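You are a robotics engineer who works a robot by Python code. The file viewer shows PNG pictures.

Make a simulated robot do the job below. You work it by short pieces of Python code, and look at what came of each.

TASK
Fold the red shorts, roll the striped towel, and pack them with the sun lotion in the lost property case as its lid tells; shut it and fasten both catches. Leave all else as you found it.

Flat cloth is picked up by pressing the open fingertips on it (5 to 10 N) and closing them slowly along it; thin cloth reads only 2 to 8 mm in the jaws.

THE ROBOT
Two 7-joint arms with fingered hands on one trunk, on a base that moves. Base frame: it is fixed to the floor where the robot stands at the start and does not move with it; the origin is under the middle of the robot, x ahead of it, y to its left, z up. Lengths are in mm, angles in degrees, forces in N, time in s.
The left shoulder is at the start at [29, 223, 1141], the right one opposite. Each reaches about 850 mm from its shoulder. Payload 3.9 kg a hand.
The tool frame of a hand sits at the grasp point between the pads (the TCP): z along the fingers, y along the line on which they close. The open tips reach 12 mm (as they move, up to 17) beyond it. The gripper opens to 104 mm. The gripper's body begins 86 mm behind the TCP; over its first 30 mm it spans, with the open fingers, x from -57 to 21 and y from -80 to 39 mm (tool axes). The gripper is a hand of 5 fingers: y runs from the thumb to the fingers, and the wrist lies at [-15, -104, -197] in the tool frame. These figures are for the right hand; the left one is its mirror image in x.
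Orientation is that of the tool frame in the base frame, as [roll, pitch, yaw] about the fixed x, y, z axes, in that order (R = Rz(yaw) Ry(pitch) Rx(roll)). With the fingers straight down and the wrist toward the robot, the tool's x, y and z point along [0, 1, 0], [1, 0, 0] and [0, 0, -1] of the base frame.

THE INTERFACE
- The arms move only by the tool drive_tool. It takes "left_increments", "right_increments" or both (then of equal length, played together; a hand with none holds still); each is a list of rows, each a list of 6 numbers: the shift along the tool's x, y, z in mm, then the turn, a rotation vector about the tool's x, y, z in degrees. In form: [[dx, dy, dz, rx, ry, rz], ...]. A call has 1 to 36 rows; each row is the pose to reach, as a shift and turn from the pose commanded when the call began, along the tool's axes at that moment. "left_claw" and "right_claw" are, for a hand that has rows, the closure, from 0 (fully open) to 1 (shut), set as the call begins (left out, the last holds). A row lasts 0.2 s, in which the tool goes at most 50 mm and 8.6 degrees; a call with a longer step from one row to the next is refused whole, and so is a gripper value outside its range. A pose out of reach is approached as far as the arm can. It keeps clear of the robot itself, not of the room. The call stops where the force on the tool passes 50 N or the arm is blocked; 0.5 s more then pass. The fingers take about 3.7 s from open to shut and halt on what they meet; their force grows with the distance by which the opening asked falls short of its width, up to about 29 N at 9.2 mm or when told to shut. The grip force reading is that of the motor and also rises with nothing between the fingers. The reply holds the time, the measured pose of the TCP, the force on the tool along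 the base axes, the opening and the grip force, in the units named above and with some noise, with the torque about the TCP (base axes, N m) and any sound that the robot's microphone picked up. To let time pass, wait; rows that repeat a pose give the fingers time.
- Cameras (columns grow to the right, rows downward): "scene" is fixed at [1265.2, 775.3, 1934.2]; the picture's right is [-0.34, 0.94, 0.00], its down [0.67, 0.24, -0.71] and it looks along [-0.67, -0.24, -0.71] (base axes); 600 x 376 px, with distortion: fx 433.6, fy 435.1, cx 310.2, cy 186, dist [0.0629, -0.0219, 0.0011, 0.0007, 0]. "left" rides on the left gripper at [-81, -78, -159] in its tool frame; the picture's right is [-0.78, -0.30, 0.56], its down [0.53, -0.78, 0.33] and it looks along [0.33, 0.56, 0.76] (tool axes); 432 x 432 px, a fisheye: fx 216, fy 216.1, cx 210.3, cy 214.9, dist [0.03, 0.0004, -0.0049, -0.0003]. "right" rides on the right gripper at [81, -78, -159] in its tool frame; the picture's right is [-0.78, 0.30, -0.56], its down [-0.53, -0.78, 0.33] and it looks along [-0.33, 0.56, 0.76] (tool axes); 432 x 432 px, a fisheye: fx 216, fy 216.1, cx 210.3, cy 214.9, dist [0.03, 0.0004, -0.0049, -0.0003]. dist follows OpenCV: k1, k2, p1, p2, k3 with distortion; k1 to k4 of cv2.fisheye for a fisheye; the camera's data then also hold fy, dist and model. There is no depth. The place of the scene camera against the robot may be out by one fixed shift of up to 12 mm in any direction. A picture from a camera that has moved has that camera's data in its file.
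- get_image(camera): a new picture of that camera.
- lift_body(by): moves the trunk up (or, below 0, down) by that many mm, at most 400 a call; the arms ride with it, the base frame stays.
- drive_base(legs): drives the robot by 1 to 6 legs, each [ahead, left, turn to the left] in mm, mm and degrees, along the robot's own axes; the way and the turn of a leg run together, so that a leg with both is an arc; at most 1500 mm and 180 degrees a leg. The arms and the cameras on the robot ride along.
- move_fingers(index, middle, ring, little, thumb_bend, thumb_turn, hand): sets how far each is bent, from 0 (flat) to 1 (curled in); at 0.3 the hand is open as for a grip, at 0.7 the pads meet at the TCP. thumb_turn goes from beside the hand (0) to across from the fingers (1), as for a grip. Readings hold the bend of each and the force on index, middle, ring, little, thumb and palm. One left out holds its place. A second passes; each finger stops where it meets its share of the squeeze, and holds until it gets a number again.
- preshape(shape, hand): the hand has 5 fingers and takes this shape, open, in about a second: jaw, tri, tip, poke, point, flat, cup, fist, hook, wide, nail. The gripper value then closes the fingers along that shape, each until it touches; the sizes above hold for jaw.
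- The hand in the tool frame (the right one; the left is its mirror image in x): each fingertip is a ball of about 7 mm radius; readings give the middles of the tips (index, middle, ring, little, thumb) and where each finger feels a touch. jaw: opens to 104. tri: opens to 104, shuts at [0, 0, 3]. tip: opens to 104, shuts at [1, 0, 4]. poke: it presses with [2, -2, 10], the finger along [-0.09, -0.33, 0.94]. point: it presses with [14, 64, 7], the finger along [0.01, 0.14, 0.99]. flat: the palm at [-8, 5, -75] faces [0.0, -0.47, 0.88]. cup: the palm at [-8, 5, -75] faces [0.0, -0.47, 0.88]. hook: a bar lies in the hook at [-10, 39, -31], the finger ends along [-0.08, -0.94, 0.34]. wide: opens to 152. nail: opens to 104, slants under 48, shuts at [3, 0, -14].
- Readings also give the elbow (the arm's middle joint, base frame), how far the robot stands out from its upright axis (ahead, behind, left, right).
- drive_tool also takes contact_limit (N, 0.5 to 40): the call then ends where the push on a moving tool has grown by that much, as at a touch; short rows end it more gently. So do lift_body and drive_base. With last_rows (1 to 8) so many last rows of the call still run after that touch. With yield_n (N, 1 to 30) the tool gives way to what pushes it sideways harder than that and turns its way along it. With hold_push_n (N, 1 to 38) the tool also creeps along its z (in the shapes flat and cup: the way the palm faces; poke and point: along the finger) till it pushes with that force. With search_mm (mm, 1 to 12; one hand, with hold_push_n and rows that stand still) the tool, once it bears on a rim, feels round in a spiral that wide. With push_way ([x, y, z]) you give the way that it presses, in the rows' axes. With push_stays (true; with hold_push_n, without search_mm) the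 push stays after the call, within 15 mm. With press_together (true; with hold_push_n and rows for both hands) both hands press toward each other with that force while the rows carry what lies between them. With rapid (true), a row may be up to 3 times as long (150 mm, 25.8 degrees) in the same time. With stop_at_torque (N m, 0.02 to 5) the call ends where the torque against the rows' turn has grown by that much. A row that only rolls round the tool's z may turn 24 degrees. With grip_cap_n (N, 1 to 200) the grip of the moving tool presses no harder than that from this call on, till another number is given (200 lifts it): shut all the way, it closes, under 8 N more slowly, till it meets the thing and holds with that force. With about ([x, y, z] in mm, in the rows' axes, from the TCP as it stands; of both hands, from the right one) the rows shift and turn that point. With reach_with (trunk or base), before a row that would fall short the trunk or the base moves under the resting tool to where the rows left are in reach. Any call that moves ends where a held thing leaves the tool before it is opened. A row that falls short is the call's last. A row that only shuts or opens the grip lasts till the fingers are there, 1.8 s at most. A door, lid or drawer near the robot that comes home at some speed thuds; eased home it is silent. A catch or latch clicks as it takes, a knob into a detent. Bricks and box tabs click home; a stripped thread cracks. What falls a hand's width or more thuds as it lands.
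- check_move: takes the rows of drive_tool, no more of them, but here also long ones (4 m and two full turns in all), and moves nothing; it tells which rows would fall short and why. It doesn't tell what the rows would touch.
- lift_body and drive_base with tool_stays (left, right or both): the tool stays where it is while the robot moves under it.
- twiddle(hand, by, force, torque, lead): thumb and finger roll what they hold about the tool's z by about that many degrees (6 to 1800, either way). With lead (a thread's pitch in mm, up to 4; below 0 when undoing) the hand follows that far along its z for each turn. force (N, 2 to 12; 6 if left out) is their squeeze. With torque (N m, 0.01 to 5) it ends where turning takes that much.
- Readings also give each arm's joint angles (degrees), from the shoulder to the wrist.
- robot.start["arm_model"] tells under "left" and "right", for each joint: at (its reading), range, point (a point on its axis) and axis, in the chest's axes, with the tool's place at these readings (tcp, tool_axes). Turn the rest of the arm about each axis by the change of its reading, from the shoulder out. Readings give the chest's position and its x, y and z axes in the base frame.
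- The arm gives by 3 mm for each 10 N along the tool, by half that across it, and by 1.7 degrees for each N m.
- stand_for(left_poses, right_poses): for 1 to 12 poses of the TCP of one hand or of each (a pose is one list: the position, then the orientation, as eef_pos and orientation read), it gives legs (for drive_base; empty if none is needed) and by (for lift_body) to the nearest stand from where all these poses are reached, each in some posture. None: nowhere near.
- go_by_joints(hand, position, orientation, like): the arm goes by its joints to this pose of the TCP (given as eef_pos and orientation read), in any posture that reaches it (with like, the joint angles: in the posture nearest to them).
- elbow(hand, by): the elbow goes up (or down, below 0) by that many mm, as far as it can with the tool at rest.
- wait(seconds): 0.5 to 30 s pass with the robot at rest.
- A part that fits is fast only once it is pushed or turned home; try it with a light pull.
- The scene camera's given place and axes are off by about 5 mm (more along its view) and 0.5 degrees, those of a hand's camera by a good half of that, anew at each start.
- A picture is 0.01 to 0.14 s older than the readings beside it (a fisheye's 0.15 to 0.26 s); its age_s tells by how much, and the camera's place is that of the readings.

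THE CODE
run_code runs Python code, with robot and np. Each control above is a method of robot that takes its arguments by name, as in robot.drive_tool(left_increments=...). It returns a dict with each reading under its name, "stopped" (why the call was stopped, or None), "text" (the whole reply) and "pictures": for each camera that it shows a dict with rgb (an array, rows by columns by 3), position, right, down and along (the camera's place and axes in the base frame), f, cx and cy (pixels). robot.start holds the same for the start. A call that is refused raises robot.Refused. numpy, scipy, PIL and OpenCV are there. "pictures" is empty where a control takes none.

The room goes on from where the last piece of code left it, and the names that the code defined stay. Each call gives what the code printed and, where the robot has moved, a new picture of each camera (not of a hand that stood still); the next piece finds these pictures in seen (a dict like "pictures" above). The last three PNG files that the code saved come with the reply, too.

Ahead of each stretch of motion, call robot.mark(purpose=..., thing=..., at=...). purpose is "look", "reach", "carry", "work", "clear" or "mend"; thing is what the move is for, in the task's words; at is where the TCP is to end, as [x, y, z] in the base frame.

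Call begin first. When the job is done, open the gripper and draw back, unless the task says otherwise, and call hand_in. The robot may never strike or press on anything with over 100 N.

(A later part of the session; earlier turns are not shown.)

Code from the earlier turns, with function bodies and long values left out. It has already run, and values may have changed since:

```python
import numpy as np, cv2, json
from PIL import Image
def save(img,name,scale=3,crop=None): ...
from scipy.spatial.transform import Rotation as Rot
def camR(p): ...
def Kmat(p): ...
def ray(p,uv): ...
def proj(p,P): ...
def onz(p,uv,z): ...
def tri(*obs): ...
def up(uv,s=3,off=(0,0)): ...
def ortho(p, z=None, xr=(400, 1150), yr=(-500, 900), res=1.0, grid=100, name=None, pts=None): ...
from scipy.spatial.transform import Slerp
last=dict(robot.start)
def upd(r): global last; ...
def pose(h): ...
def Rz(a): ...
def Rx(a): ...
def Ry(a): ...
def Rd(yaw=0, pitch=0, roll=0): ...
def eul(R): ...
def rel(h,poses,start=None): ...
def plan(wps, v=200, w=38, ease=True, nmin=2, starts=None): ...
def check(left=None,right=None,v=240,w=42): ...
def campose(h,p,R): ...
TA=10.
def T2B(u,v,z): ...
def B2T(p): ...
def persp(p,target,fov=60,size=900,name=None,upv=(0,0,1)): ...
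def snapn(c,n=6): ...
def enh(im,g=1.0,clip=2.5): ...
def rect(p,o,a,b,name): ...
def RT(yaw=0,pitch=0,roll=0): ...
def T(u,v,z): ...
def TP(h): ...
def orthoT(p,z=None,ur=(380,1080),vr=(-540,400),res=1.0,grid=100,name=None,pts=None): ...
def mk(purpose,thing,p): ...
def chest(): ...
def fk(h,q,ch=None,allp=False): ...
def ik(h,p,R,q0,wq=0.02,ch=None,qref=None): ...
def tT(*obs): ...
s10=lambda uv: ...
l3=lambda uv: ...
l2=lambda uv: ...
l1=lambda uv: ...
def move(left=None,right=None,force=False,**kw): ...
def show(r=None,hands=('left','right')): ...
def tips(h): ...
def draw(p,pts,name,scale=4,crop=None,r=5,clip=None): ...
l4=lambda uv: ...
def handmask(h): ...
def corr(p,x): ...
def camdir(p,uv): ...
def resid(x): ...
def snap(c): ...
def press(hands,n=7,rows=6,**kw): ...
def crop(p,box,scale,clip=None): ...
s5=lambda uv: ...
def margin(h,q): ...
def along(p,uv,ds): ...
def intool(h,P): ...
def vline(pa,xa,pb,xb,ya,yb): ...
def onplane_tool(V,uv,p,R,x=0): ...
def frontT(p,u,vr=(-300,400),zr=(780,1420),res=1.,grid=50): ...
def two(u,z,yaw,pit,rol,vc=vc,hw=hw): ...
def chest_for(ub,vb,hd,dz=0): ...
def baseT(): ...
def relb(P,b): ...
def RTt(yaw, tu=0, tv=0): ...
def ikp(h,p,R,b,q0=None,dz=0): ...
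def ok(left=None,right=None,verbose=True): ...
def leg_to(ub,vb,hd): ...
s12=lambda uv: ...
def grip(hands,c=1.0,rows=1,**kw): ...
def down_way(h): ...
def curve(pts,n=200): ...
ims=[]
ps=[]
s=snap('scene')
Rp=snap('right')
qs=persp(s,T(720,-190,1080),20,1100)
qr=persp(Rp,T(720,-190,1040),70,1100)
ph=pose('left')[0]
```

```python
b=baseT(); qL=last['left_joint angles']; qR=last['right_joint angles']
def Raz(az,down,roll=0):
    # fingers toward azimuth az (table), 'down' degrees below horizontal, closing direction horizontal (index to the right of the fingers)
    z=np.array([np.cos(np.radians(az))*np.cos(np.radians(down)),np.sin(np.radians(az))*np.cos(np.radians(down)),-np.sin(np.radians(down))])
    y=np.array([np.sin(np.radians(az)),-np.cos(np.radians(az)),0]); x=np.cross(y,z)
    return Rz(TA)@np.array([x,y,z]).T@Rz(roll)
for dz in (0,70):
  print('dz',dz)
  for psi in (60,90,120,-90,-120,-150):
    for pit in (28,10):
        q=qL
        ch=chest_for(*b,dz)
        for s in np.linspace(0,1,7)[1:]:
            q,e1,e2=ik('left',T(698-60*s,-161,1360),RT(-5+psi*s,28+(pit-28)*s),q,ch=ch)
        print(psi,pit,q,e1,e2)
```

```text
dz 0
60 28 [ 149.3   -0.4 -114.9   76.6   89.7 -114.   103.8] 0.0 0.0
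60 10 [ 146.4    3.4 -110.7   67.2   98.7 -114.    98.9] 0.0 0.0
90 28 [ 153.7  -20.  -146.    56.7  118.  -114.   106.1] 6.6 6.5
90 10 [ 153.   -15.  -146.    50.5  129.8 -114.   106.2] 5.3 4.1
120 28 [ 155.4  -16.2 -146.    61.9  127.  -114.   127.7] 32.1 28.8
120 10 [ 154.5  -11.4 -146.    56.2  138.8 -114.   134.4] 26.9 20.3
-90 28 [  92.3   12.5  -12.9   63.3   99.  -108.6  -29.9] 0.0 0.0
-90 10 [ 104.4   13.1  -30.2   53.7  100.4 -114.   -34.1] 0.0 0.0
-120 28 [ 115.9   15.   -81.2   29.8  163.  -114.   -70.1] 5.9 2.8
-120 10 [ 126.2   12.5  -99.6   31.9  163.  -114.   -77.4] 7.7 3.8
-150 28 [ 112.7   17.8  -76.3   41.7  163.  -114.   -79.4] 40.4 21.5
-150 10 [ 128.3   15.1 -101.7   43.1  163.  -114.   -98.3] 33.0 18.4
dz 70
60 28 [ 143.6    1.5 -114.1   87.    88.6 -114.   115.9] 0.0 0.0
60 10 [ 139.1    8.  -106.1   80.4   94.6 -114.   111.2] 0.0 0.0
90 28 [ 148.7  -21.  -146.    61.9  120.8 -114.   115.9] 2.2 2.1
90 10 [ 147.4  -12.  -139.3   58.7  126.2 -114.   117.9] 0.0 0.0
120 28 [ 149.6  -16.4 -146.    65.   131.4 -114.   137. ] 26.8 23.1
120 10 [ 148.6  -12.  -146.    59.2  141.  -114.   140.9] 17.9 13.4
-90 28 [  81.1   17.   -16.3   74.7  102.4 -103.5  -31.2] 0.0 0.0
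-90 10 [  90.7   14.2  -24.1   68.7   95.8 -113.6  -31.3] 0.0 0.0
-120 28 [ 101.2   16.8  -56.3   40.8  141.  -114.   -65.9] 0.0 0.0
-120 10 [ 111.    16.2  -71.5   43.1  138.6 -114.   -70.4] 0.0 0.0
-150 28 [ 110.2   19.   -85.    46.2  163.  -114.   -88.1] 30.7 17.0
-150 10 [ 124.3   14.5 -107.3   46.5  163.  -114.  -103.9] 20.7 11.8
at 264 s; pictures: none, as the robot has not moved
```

```python
ch=chest_for(*b,0)
def follow(h,q,p0,R0,p1,R1,ch,n=6):
    sl=Slerp([0,1],Rot.from_matrix([R0,R1]))
    for s in np.linspace(0,1,n+1)[1:]:
        q,e1,e2=ik(h,p0+(p1-p0)*s,sl(s).as_matrix(),q,ch=ch)
    return q,e1,e2
for (uc,vc) in ((640,-200),(600,-240)):
  for psi,pit in ((-90,35),(-110,40),(-125,45),(-140,50)):
    pl=T(uc,vc,1345); q=qL
    for s in np.linspace(0,1,7)[1:]:
        q,e1,e2=ik('left',pose('left')[0]*(1-s)+pl*s,RT(-5+psi*s,28+(pit-28)*s),q,ch=ch)
    _,_,pts=fk('left',q,ch,True)
    print((uc,vc),psi,pit,'L',q,e1,e2,'wr',B2T(pts[5]).round())
    c=np.array([uc,vc,1345])+Rz(psi)@np.array([74,8,-228])
    for down in (35,50):
        qr_,e1,e2=follow('right',qR,*pose('right'),T(*c),Raz(277+psi,down),ch)
        _,_,pts=fk('right',qr_,ch,True)
        print('      R',c.round(),down,qr_,e1,e2,'wr',B2T(pts[5]).round(),'el',B2T(pts[3]).round())
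```

```text
(640, -200) -90 35 L [  85.8   10.1  -12.1   69.6   99.4 -100.5  -28.8] 0.0 0.0 wr [ 672.   -3. 1447.]
      R [ 648. -274. 1117.] 35 [  96.5    1.9 -105.6   23.5  163.  -114.   -41.8] 11.7 5.1 wr [ 806. -370. 1226.] el [ 516. -458. 1227.]
      R [ 648. -274. 1117.] 50 [  94.8    3.6  -82.5   28.3  136.7 -112.3  -44.7] 0.0 0.0 wr [ 798. -361. 1259.] el [ 516. -467. 1225.]
(640, -200) -110 40 L [  91.8    3.8   -8.7   46.1  107.3 -112.9  -45.3] 0.0 0.0 wr [ 741.  -19. 1429.]
      R [ 622. -272. 1117.] 35 [ 88.3  20.3 -79.8  54.5 145.4 -93.6 -18.1] 0.0 0.0 wr [ 765. -413. 1217.] el [ 502. -562. 1190.]
      R [ 622. -272. 1117.] 50 [ 92.9  24.7 -81.8  65.8 138.3 -85.  -20.6] 0.0 0.0 wr [ 733. -405. 1259.] el [ 494. -585. 1214.]
(640, -200) -125 45 L [ 105.5    9.   -64.9   24.9  163.  -114.   -67.4] 4.4 2.0 wr [ 779.  -42. 1408.]
      R [ 604. -265. 1117.] 35 [ 87.2  33.1 -80.3  77.2 143.6 -72.2  -5.4] 0.0 0.0 wr [ 705. -437. 1218.] el [ 473. -629. 1185.]
      R [ 604. -265. 1117.] 50 [ 93.7  34.9 -83.6  84.5 134.5 -67.2  -4.7] 0.0 0.0 wr [ 677. -423. 1258.] el [ 468. -637. 1216.]
(640, -200) -140 50 L [  99.3    8.8  -55.    30.5  163.  -114.   -64.1] 22.7 10.9 wr [ 783.  -57. 1376.]
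      R [ 588. -254. 1117.] 35 [ 88.1  42.5 -82.8  95.5 137.1 -51.9   9.5] 0.0 0.0 wr [ 642. -446. 1218.] el [ 442. -673. 1191.]
      R [ 588. -254. 1117.] 50 [ 97.3  41.9 -88.1 100.2 125.4 -50.6  15.5] 0.0 0.0 wr [ 618. -424. 1258.] el [ 443. -670. 1230.]
(600, -240) -90 35 L [ 82.9   7.6 -13.8  80.9  98.2 -96.3 -20.1] 0.0 0.0 wr [ 632.  -43. 1447.]
      R [ 608. -314. 1117.] 35 [  93.4   12.7  -91.9   40.5  152.7 -114.   -35.3] 0.0 0.0 wr [ 790. -397. 1218.] el [ 512. -519. 1214.]
      R [ 608. -314. 1117.] 50 [  93.2   19.8  -81.8   55.8  139.6 -104.5  -36.3] 0.0 0.0 wr [ 758. -401. 1258.] el [ 503. -559. 1216.]
(600, -240) -110 40 L [  85.8    1.2   -9.9   62.3  108.7 -106.5  -35.6] 0.0 0.0 wr [ 701.  -59. 1429.]
      R [ 582. -312. 1117.] 35 [ 87.7  32.  -80.6  71.  147.2 -89.4 -15.7] 0.0 0.0 wr [ 725. -453. 1218.] el [ 476. -623. 1188.]
      R [ 582. -312. 1117.] 50 [ 92.8  35.5 -82.2  80.1 139.5 -82.2 -18.2] 0.0 0.0 wr [ 693. -446. 1258.] el [ 466. -640. 1212.]
(600, -240) -125 45 L [  91.3   -1.2  -14.2   43.8  120.8 -114.   -47.2] 0.0 0.0 wr [ 749.  -86. 1411.]
      R [ 564. -305. 1117.] 35 [ 87.2  43.4 -81.2  89.2 145.2 -70.3  -4.9] 0.0 0.0 wr [ 665. -478. 1218.] el [ 439. -677. 1188.]
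      R [ 564. -305. 1117.] 50 [ 94.3  44.8 -84.3  95.9 135.6 -65.9  -3.7] 0.0 0.0 wr [ 637. -462. 1258.] el [ 434. -683. 1217.]
(600, -240) -140 50 L [  99.7    4.1  -54.6   32.6  163.  -114.   -62.8] 8.7 4.3 wr [ 771. -114. 1385.]
      R [ 548. -294. 1117.] 35 [ 88.7  52.5 -83.9 105.5 139.  -51.2   8.8] 0.0 0.0 wr [ 601. -486. 1217.] el [ 403. -714. 1195.]
      R [ 548. -294. 1117.] 50 [ 98.5  51.7 -88.7 110.2 126.4 -50.4  15.7] 0.0 0.0 wr [ 578. -464. 1259.] el [ 404. -711. 1230.]
at 264 s; pictures: none, as the robot has not moved
```

```python
Lw=[(T(665,-162,1372),RT(-40,32)),(T(630,-165,1372),RT(-78,36)),(T(600,-168,1365),RT(-115,40)),(T(600,-168,1328),RT(-115,40))]
Rf=Raz(167,45); R0=pose('right')[1]; sl=Slerp([0,1],Rot.from_matrix([R0,Rf]))
Rw=[(T(710,-415,1095),sl(.3).as_matrix()),(T(690,-390,1110),sl(.65).as_matrix()),(T(665,-350,1125),sl(.95).as_matrix()),(T(660,-335,1125),Rf)]
ok(left=Lw,right=Rw)
ok(left=Lw+[Lw[-1]]*2,right=Rw+[(T(640,-255,1110),Rf),(T(582,-240,1100),Rf)])
```

```text
14 rows: every row is in reach
18 rows: every row is in reach
at 264 s; pictures: scene
```

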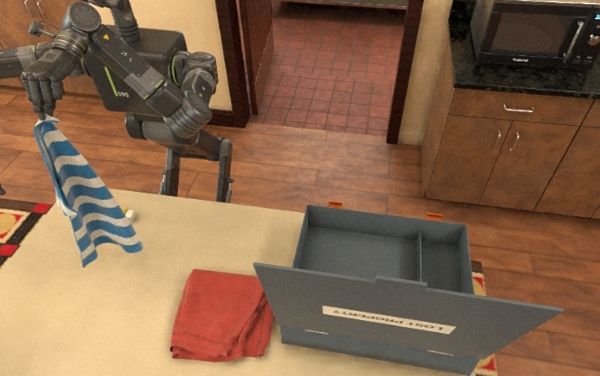

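```python
mk('reach','striped towel',Rw[-1][0])
r=move(left=Lw,right=Rw,v=90,w=28)
s=snap('scene'); Rp=snap('right'); Lp=snap('left')
qs=persp(s,T(600,-200,1080),24,1100); 
Image.fromarray(enh(qs['rgb'],clip=2.0)).save('a.png'); save(Rp['rgb'],'b.png',2.4); save(Lp['rgb'],'c.png',2.4)
```

```text
t 270.4 stopped: None | sound: 
  left T [ 599.6 -168.9 1327.5] F [0.0, -0.2, -0.5] w 0.0 g 29.0 ff [0.1, 0.0, 0.0, 0.0, 0.0, 0.0] j [84.6, 16.1, -20.6, 65.7, 125.2, -104.3, -38.5] elb [ 507.   64. 1184.]
  right T [ 661.1 -335.5 1125.1] F [-0.3, 0.0, 0.0] w 50.4 g 0.0 ff [0.0, 0.0, 0.0, 0.0, 0.0, 0.1] j [93.2, 22.2, -81.1, 46.3, 140.7, -99.9, -28.0] elb [ 498. -572. 1215.]
  >> ["left joints allow a turn about the tool's z of: [20.0, -200.0]", "right joints allow a turn about the tool's z of: [130.0, -20.0]"]
at 272 s; pictures: scene, right, left, a.png, b.png, c.png
```

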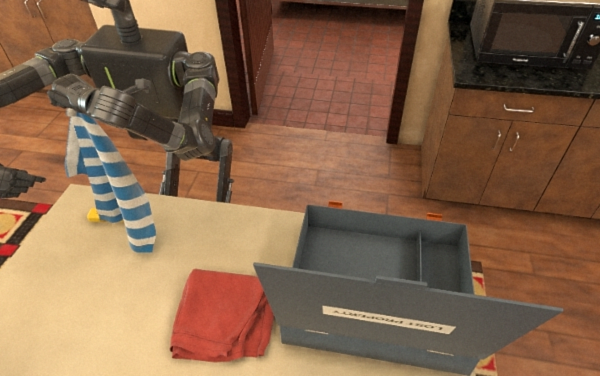

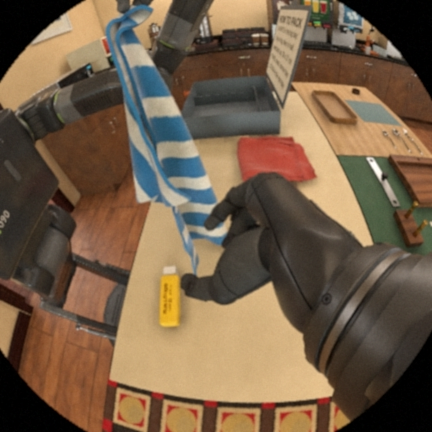

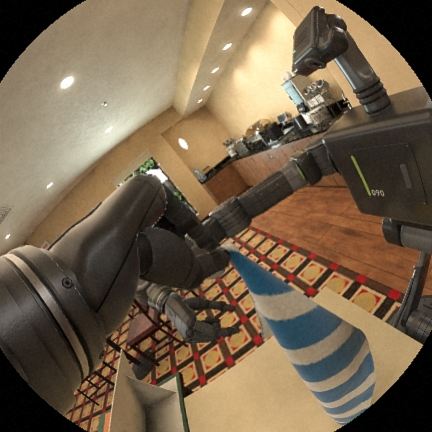

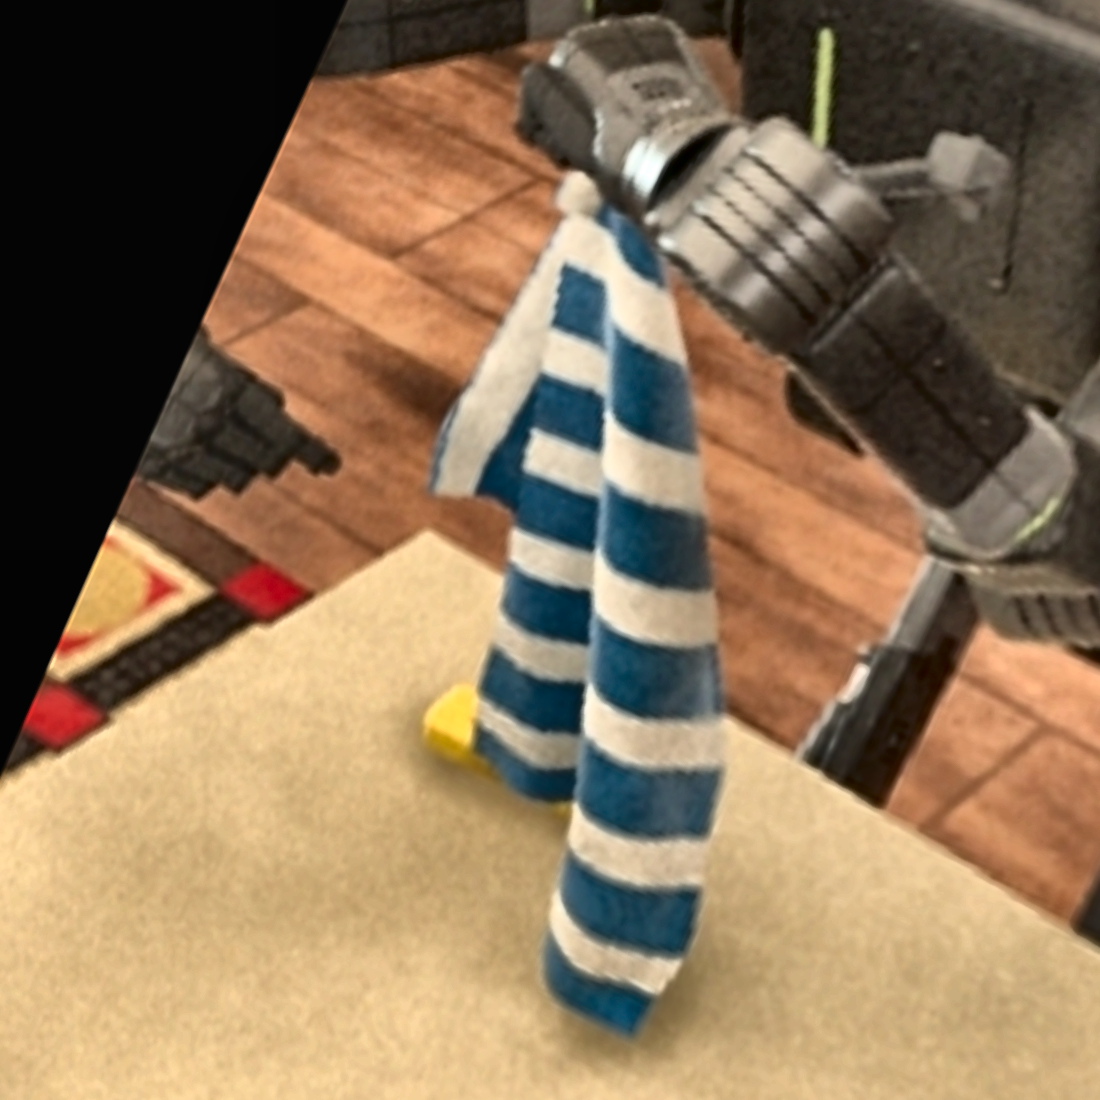

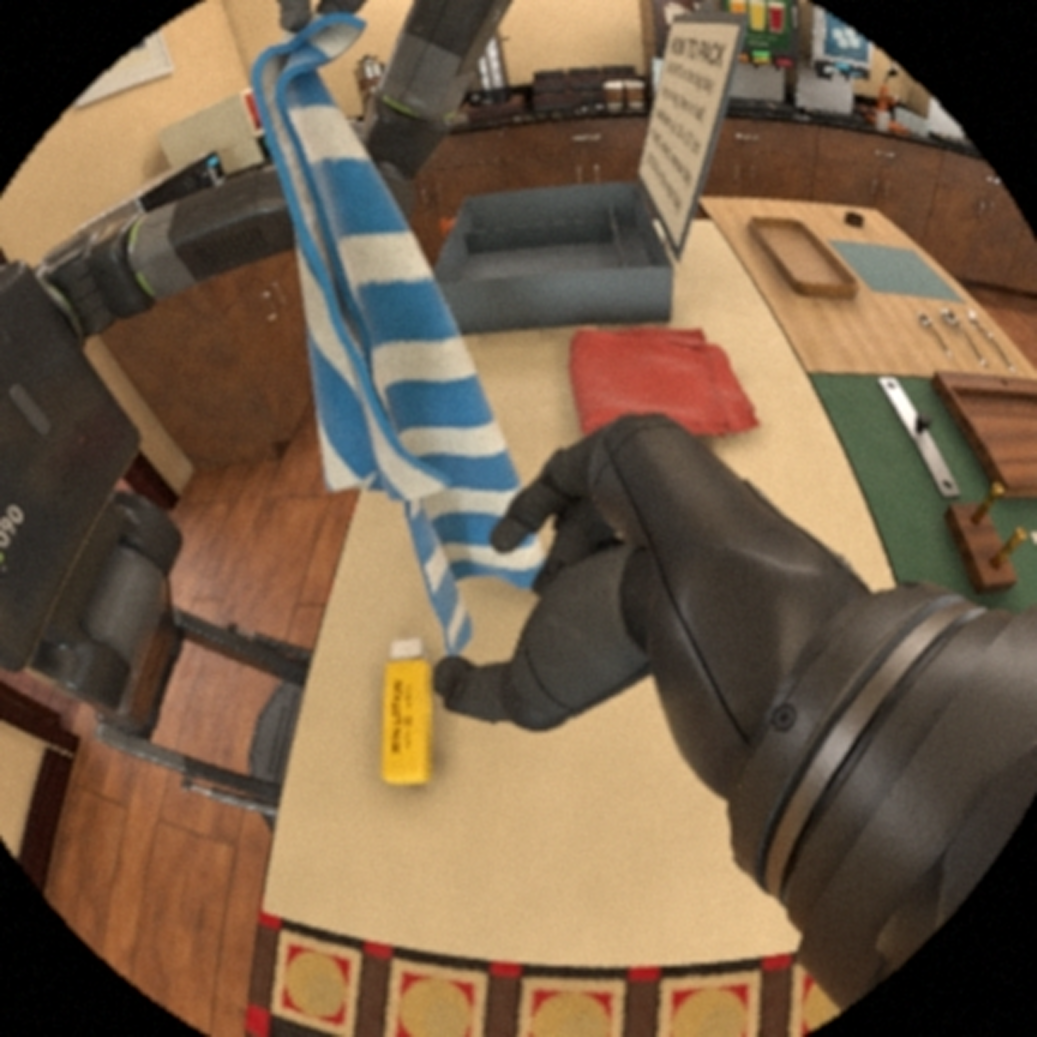

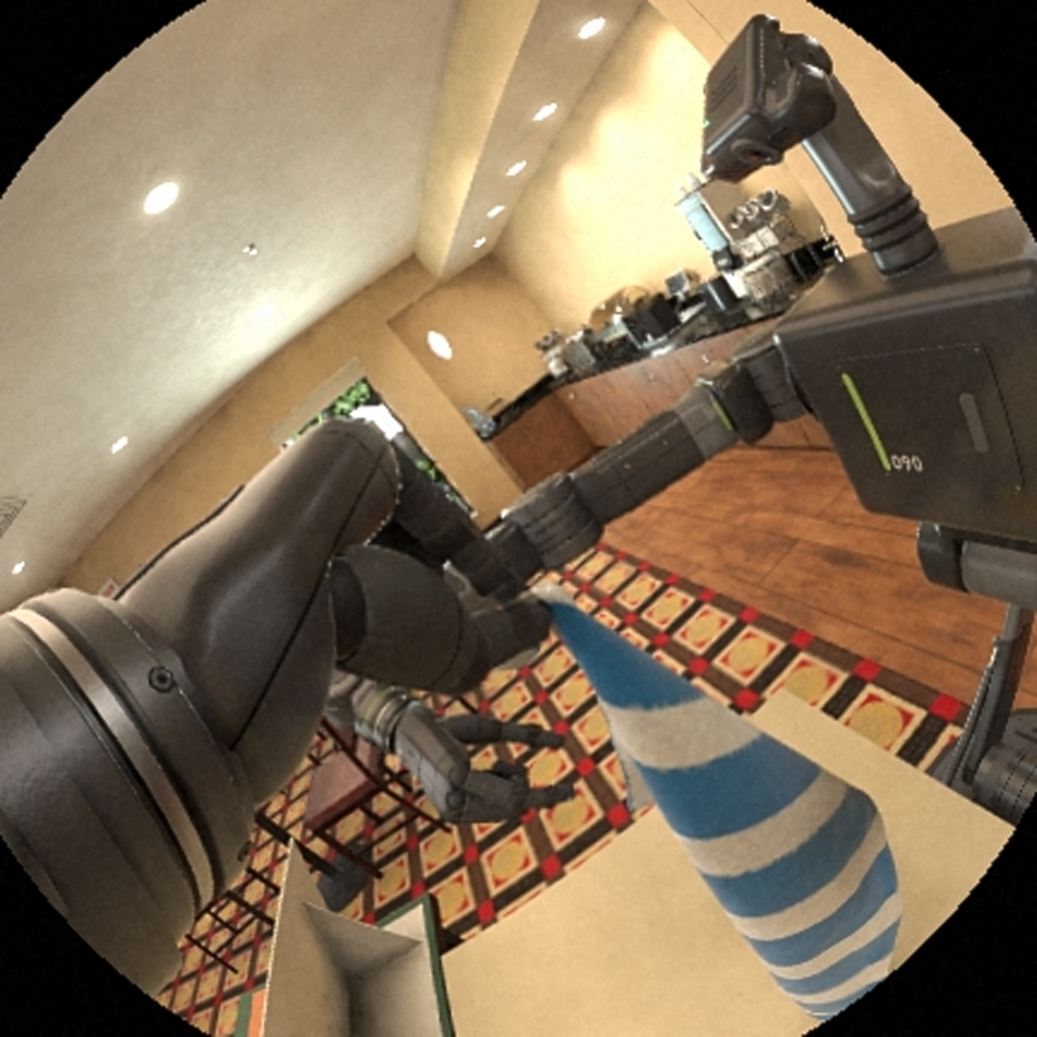

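```python
s=snapn('scene',5); Rp=snapn('right',4); Lp=snapn('left',4)
qs=persp(s,T(585,-240,1110),8,900); qr=persp(Rp,T(585,-240,1110),36,900); ql=persp(Lp,T(585,-240,1110),24,900)
for q_,n in ((qs,'a'),(qr,'b'),(ql,'c')): Image.fromarray(enh(q_['rgb'],clip=1.5)).save(n+'.png')
```

```text
at 272 s; pictures: a.png, b.png, c.png
```

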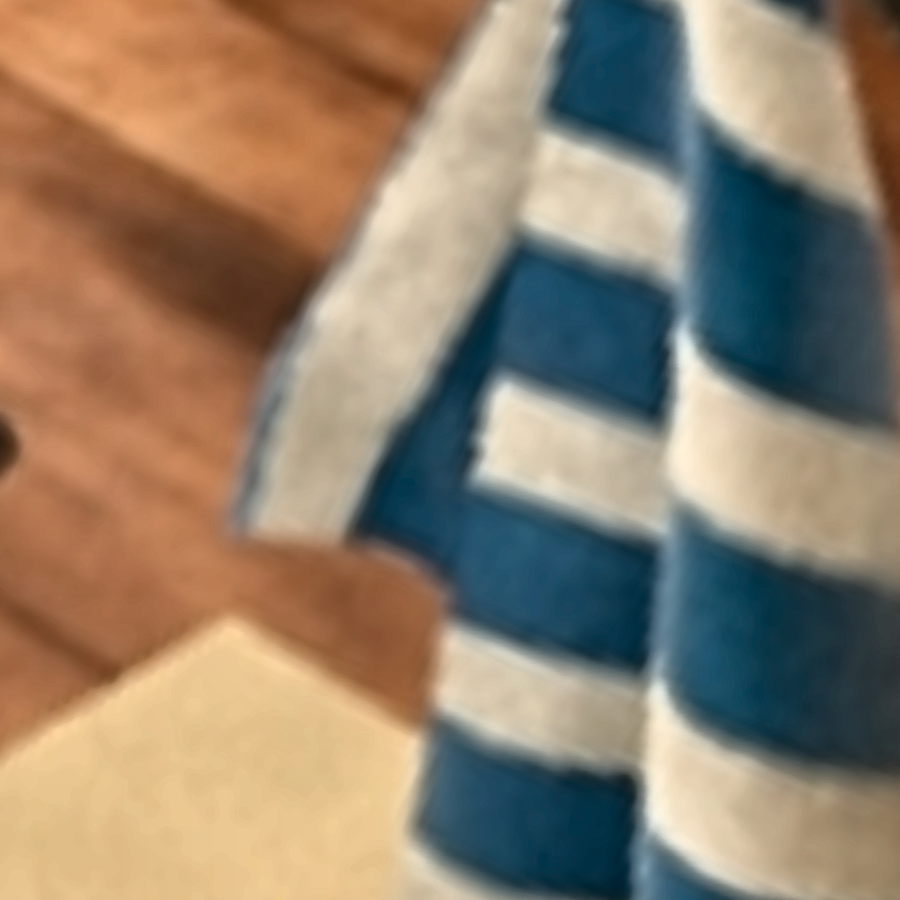

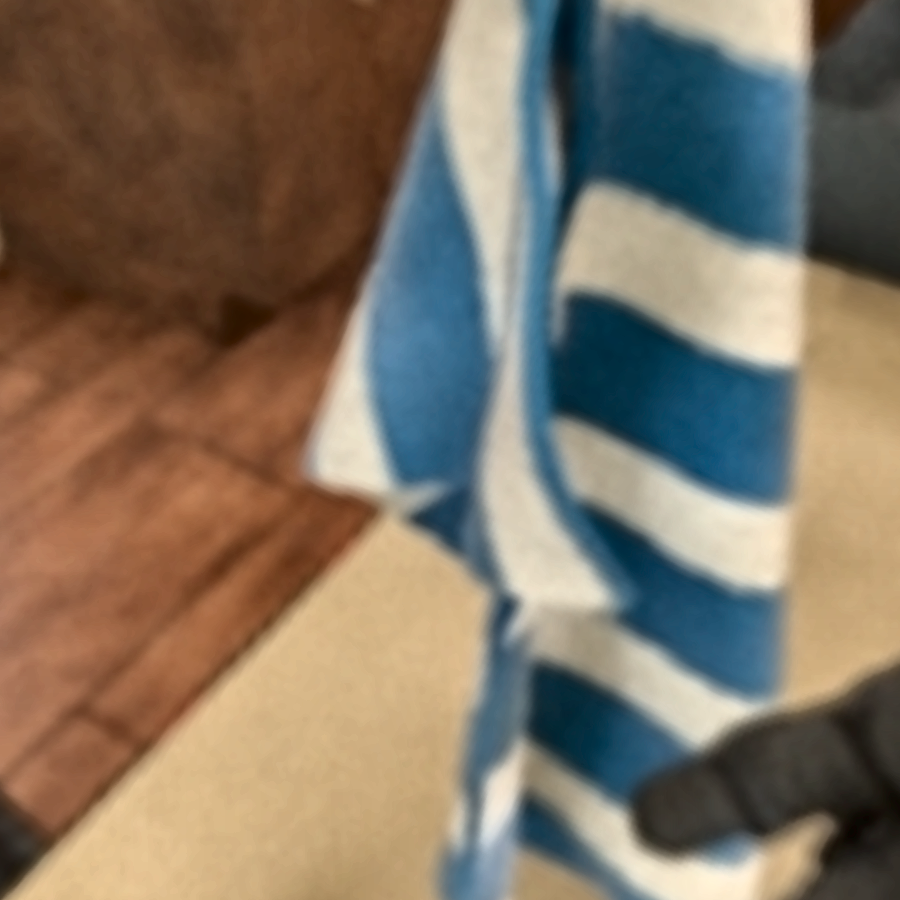

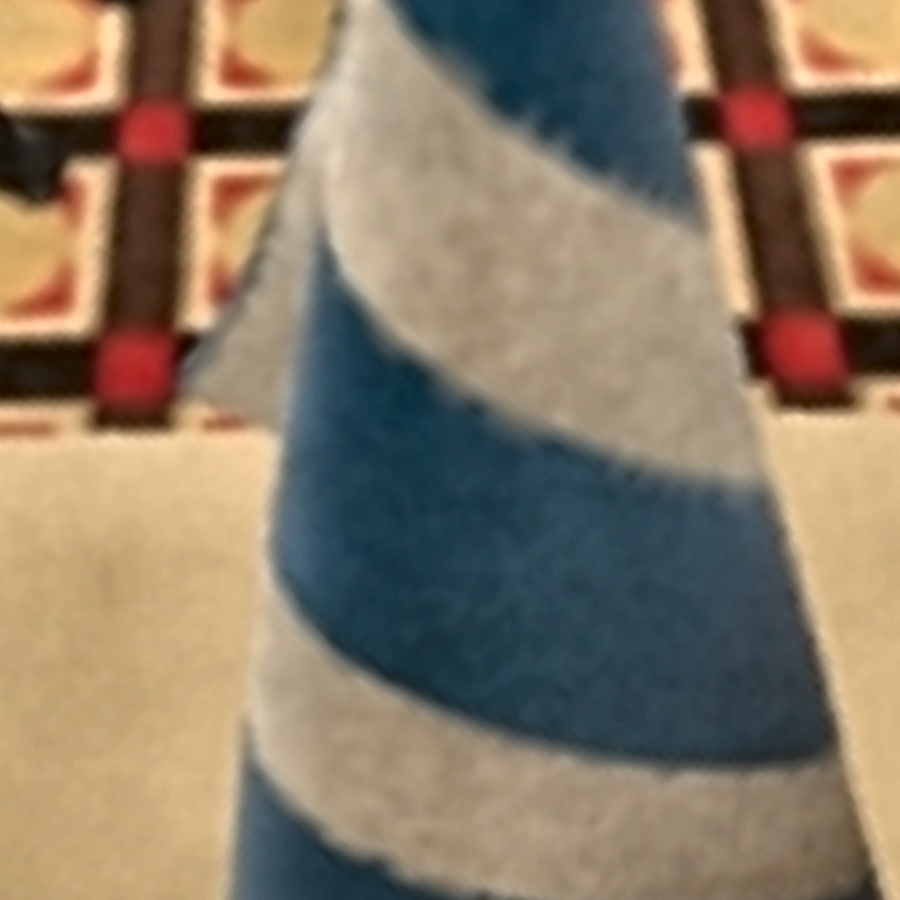

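```python
print('tip',tT((qs,(232,535)),(qr,(632,602)),(ql,(175,392))),tT((qs,(232,535)),(qr,(632,602))),tT((qr,(632,602)),(ql,(175,392))))
print('w1b1',tT((qs,(350,540)),(qr,(505,595))))
print('b1w2',tT((qs,(445,590)),(qr,(410,518))))
def match(pa,ptsa,pb,curveb):
    cb=curve(curveb,100)
    for e in ptsa:
        best=min((tri((pa,e),(pb,tuple(c))) for c in cb),key=lambda t:t[1][0]); print(e,B2T(best[0]).round(),best[1])
print('short edge'); match(qs,[(245,450),(270,370),(325,275),(390,160),(450,60)],qr,[(632,602),(585,530),(550,450),(540,350),(542,220),(545,100),(550,0)])
print('w1/b1 line'); match(qs,[(370,480),(420,395),(470,315),(515,240)],qr,[(505,595),(487,520),(483,450),(495,370),(480,270),(455,160),(440,80)])
```

```text
tip (array([ 635.4, -256.4, 1107.2]), [1.8, 0.1, 1.8]) (array([ 635.1, -255.3, 1105.8]), [0.2, 0.2]) (array([ 635.7, -257.6, 1108.5]), [0.1, 0.1])
w1b1 (array([ 605. , -251.5, 1089.2]), [1.0, 1.0])
b1w2 (array([ 579.8, -238.7, 1077.8]), [8.6, 8.6])
short edge
(245, 450) [ 627. -259. 1122.] [0.1, 0.1]
(270, 370) [ 619. -260. 1138.] [0.2, 0.2]
(325, 275) [ 610. -252. 1162.] [0.2, 0.2]
(390, 160) [ 603. -239. 1194.] [0.1, 0.1]
(450, 60) [ 596. -233. 1211.] [6.4, 6.4]
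w1/b1 line
(370, 480) [ 600. -250. 1104.] [0.2, 0.2]
(420, 395) [ 595. -239. 1130.] [0.0, 0.0]
(470, 315) [ 587. -232. 1150.] [0.2, 0.2]
(515, 240) [ 578. -227. 1168.] [0.1, 0.1]
at 272 s; pictures: none, as the robot has not moved
```

```python
Rg=Raz(170,43); pg=T(610,-255.5,1117); zt=Rg[:,2]
Rw=[(T(655,-290,1145),Rg),(pg-52*zt,Rg),(pg-25*zt,Rg),(pg,Rg)]
if ok(right=Rw):
    mk('reach','striped towel',pg)
    r=move(right=Rw,v=90,rc=0.64)
    s=snapn('scene',4); Rp=snapn('right',3); Lp=snapn('left',3)
    qs=persp(s,T(605,-250,1110),8,900); ql=persp(Lp,T(605,-250,1110),24,900)
    Image.fromarray(enh(qs['rgb'],clip=1.5)).save('a.png'); save(Rp['rgb'],'b.png',5,(110,150,300,340)); Image.fromarray(enh(ql['rgb'],clip=1.5)).save('c.png')
```

```text
3 rows: every row is in reach
t 274.6 stopped: None | sound: 
  right T [ 609.  -255.3 1117. ] F [-0.1, 0.2, 0.0] w 36.3 g 0.1 ff [0.1, 0.0, 0.0, 0.0, 0.1, 0.1] j [90.8, 21.0, -80.7, 62.4, 141.8, -88.8, -19.4] elb [ 500. -565. 1202.]
  >> ["right joints allow a turn about the tool's z of: [140.0, -40.0]"]
at 275 s; pictures: scene, right, a.png, b.png, c.png
```

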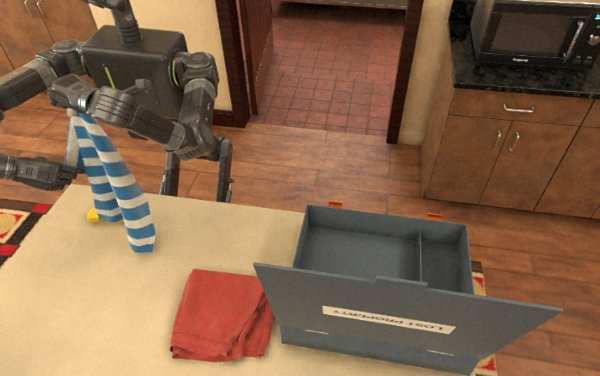

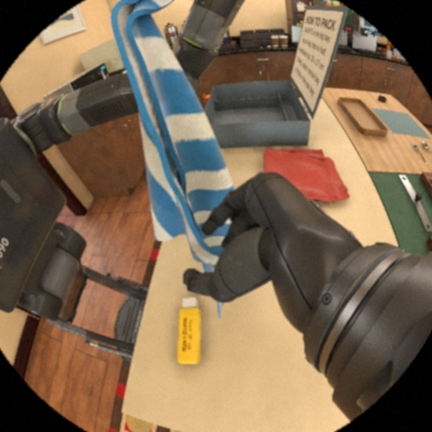

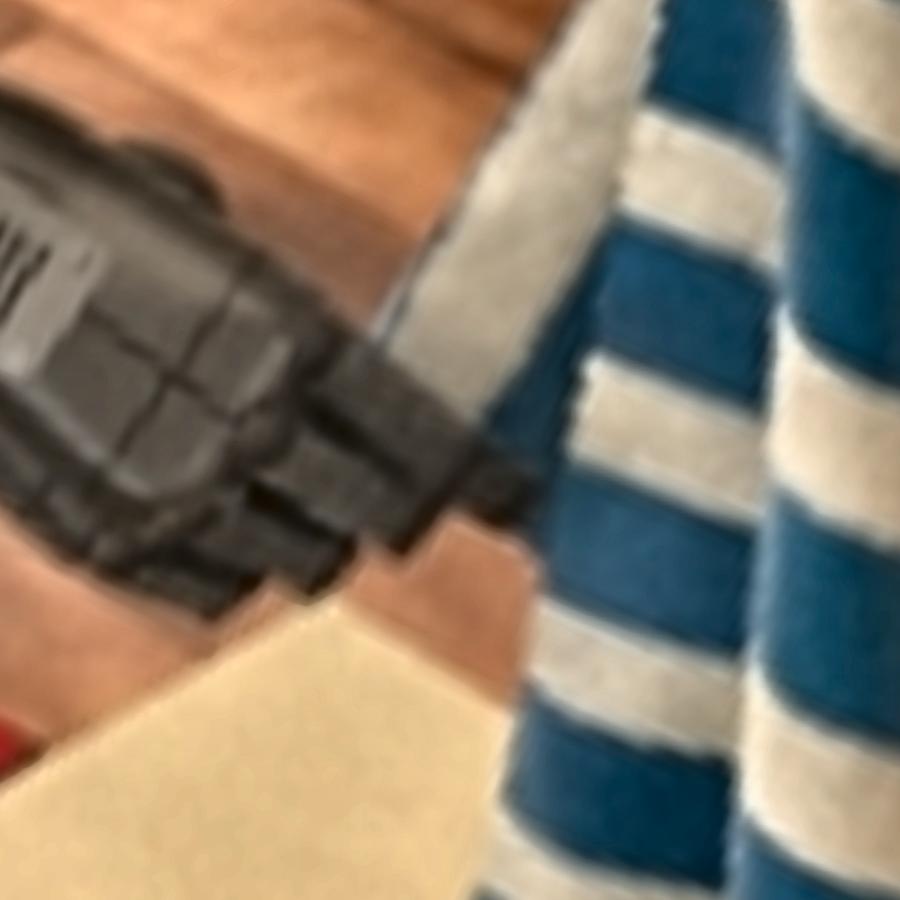

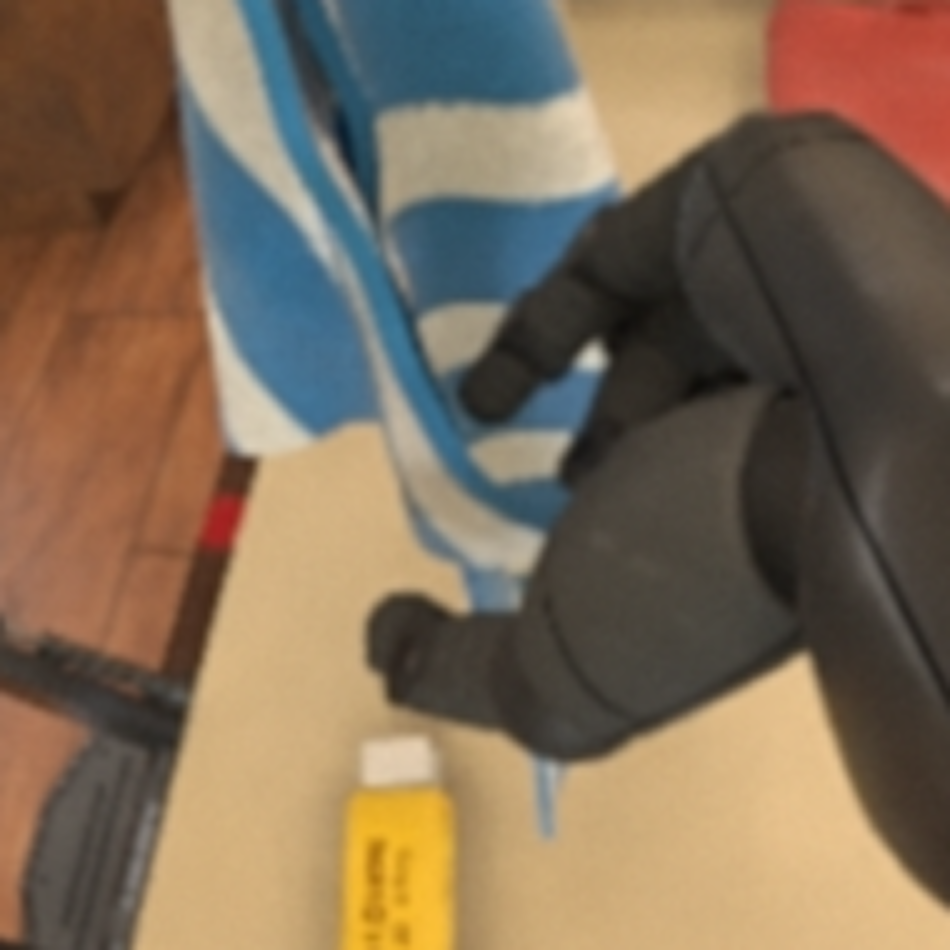

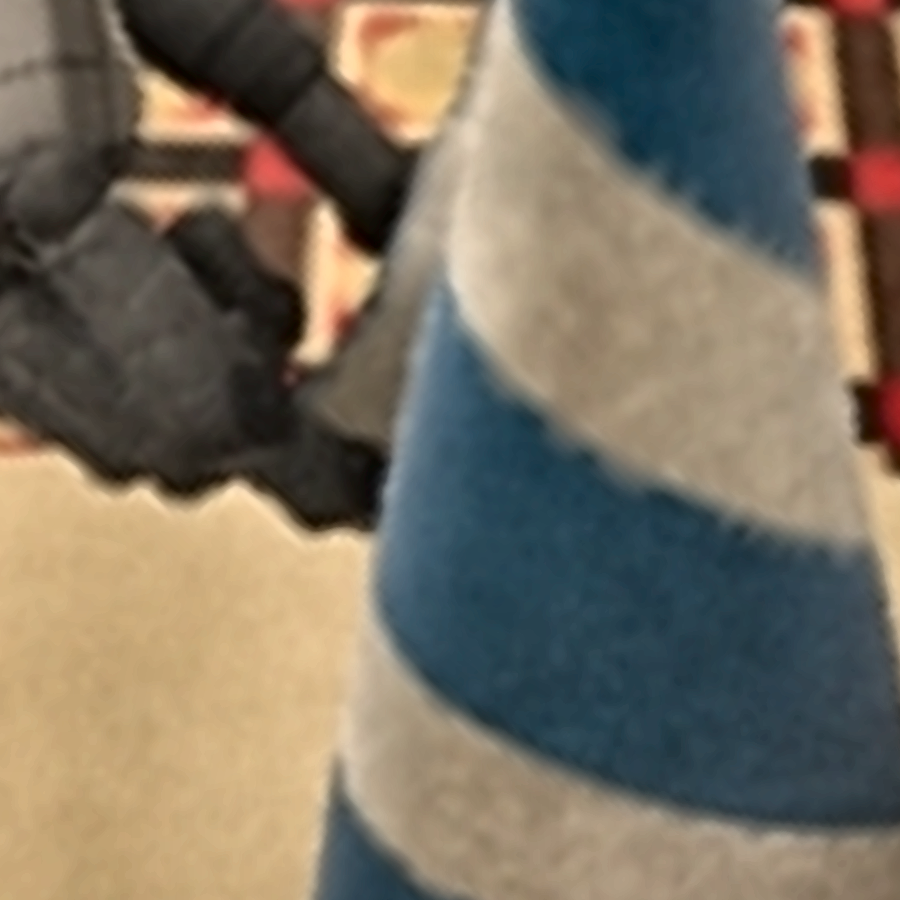

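```python
r=grip(['right'],1.0,2)
print(last['right_fingertips'])
s=snapn('scene',4); Rp=snapn('right',3)
qs=persp(s,T(605,-230,1130),14,900)
Image.fromarray(enh(qs['rgb'],clip=1.5)).save('a.png'); save(Rp['rgb'],'b.png',5,(110,150,300,340))
```

```text
t 277.1 stopped: None | sound: 
  right T [ 609.4 -255.4 1117.2] F [0.1, 0.4, 0.0] w 0.0 g 28.9 ff [0.0, 0.0, 0.0, 0.0, 0.1, 0.1] j [90.9, 21.0, -80.7, 62.3, 141.9, -88.9, -19.4] elb [ 500. -565. 1202.]
  >> ["right joints allow a turn about the tool's z of: [140.0, -40.0]"]
[[1.4, 5.0, 3.9], [-8.7, -3.7, -54.3], [-24.0, -6.8, -62.4], [-35.8, -7.5, -67.1], [0.5, -9.3, 3.6]]
at 277 s; pictures: scene, right, a.png, b.png
```

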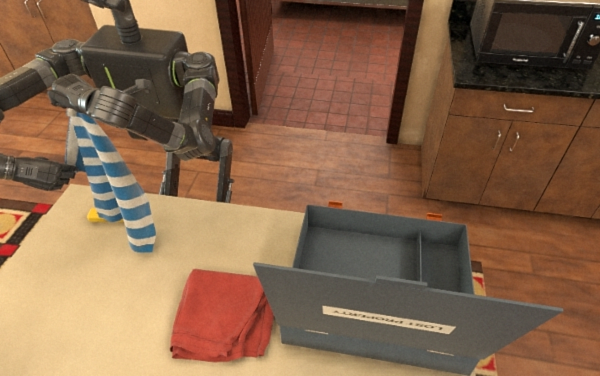

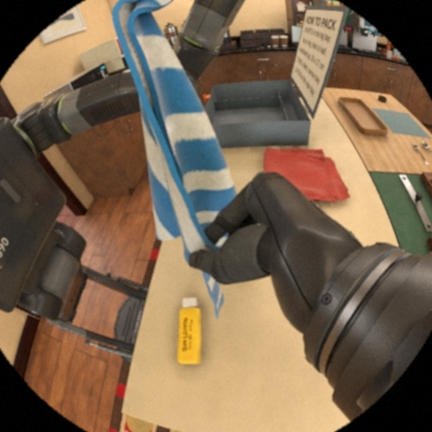

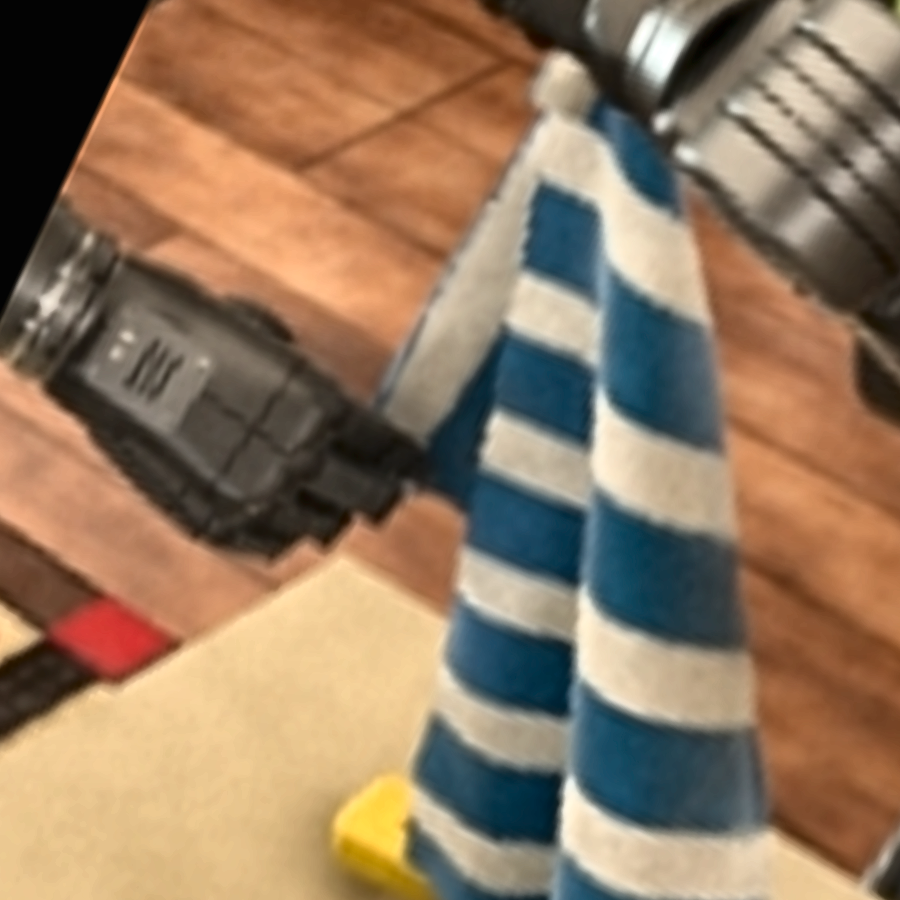

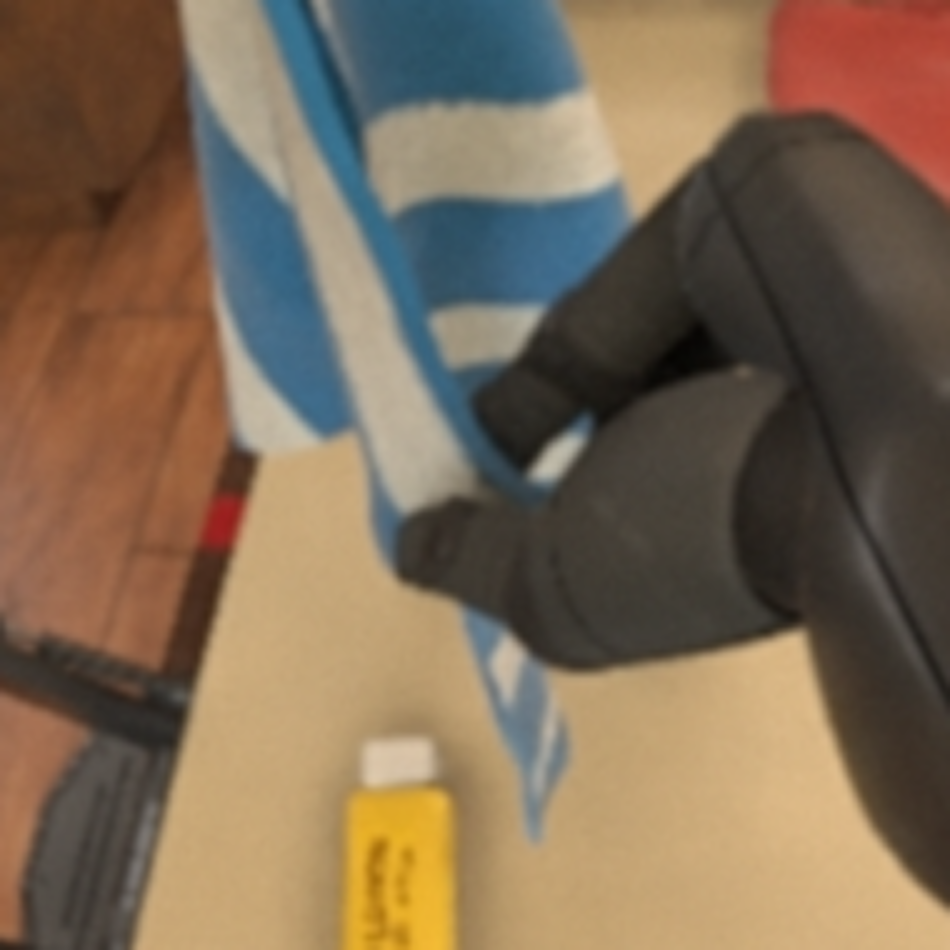

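```python
def slp(R0,R1): 
    sl=Slerp([0,1],Rot.from_matrix([R0,R1])); return lambda s: sl(float(np.clip(s,0,1))).as_matrix()
pl0,Rl0=pose('left'); pr0,Rr0=pose('right')
RL1=RT(-18,38); RR1=RT(18,38); fl=slp(Rl0,RL1); fr=slp(Rr0,RR1)
Lw=[];Rw=[]
a0=np.degrees(np.arctan2(1327.5-1117,255.4-168.9))
for s in (.25,.5,.75,1):
    l=np.array([600+140*s**1.3,-169+(169-0)*s,1328+7*s]); a=np.radians(a0*(1-s)); d=227+5*s
    r_=l+np.array([9*(1-s),-d*np.cos(a),-d*np.sin(a)])
    Lw.append((T(*l),fl(s))); Rw.append((T(*r_),fr(s))); print(l.round(),r_.round())
ok(left=Lw,right=Rw)
```

```text
[ 623. -127. 1330.] [ 630. -271. 1153.]
[ 657.  -84. 1332.] [ 661. -275. 1204.]
[ 696.  -42. 1333.] [ 699. -263. 1266.]
[ 740.    0. 1335.] [ 740. -232. 1335.]
12 rows: every row is in reach
at 277 s; pictures: scene
```

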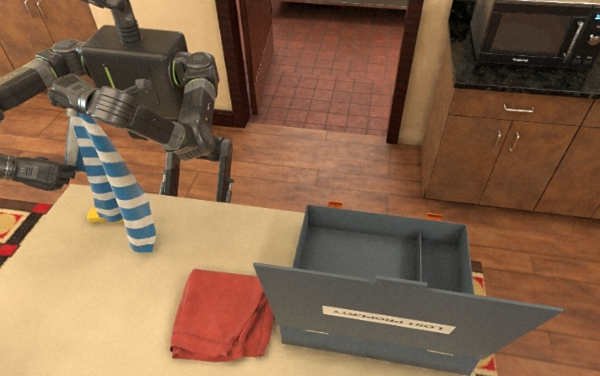

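```python
mk('work','striped towel',Rw[-1][0])
r=move(left=Lw,right=Rw,v=110,w=30)
s=snap('scene'); Rp=snap('right'); Lp=snap('left')
qs=persp(s,T(740,-116,1080),32,1100)
Image.fromarray(enh(qs['rgb'],clip=1.5)).save('a.png'); save(Rp['rgb'],'b.png',2.4); save(Lp['rgb'],'c.png',2.4)
```

```text
t 282.2 stopped: None | sound: 
  left T [7.3960e+02 4.0000e-01 1.3351e+03] F [-0.2, -0.2, -0.8] w 0.0 g 28.6 ff [0.0, 0.0, 0.0, 0.0, 0.0, 0.0] j [81.9, 45.7, -29.7, 100.8, 57.8, -75.0, 21.4] elb [ 426.  207. 1182.]
  right T [ 739.8 -231.4 1334.1] F [-0.2, 0.0, -0.2] w 0.0 g 28.7 ff [0.1, 0.0, 0.0, 0.0, 0.0, 0.1] j [130.0, 24.6, -99.1, 95.8, 57.5, -54.6, 73.3] elb [ 428. -585. 1392.]
  >> ["left joints allow a turn about the tool's z of: [120.0, -170.0]", "right joints allow a turn about the tool's z of: [130.0, -120.0]"]
at 284 s; pictures: scene, right, left, a.png, b.png, c.png
```

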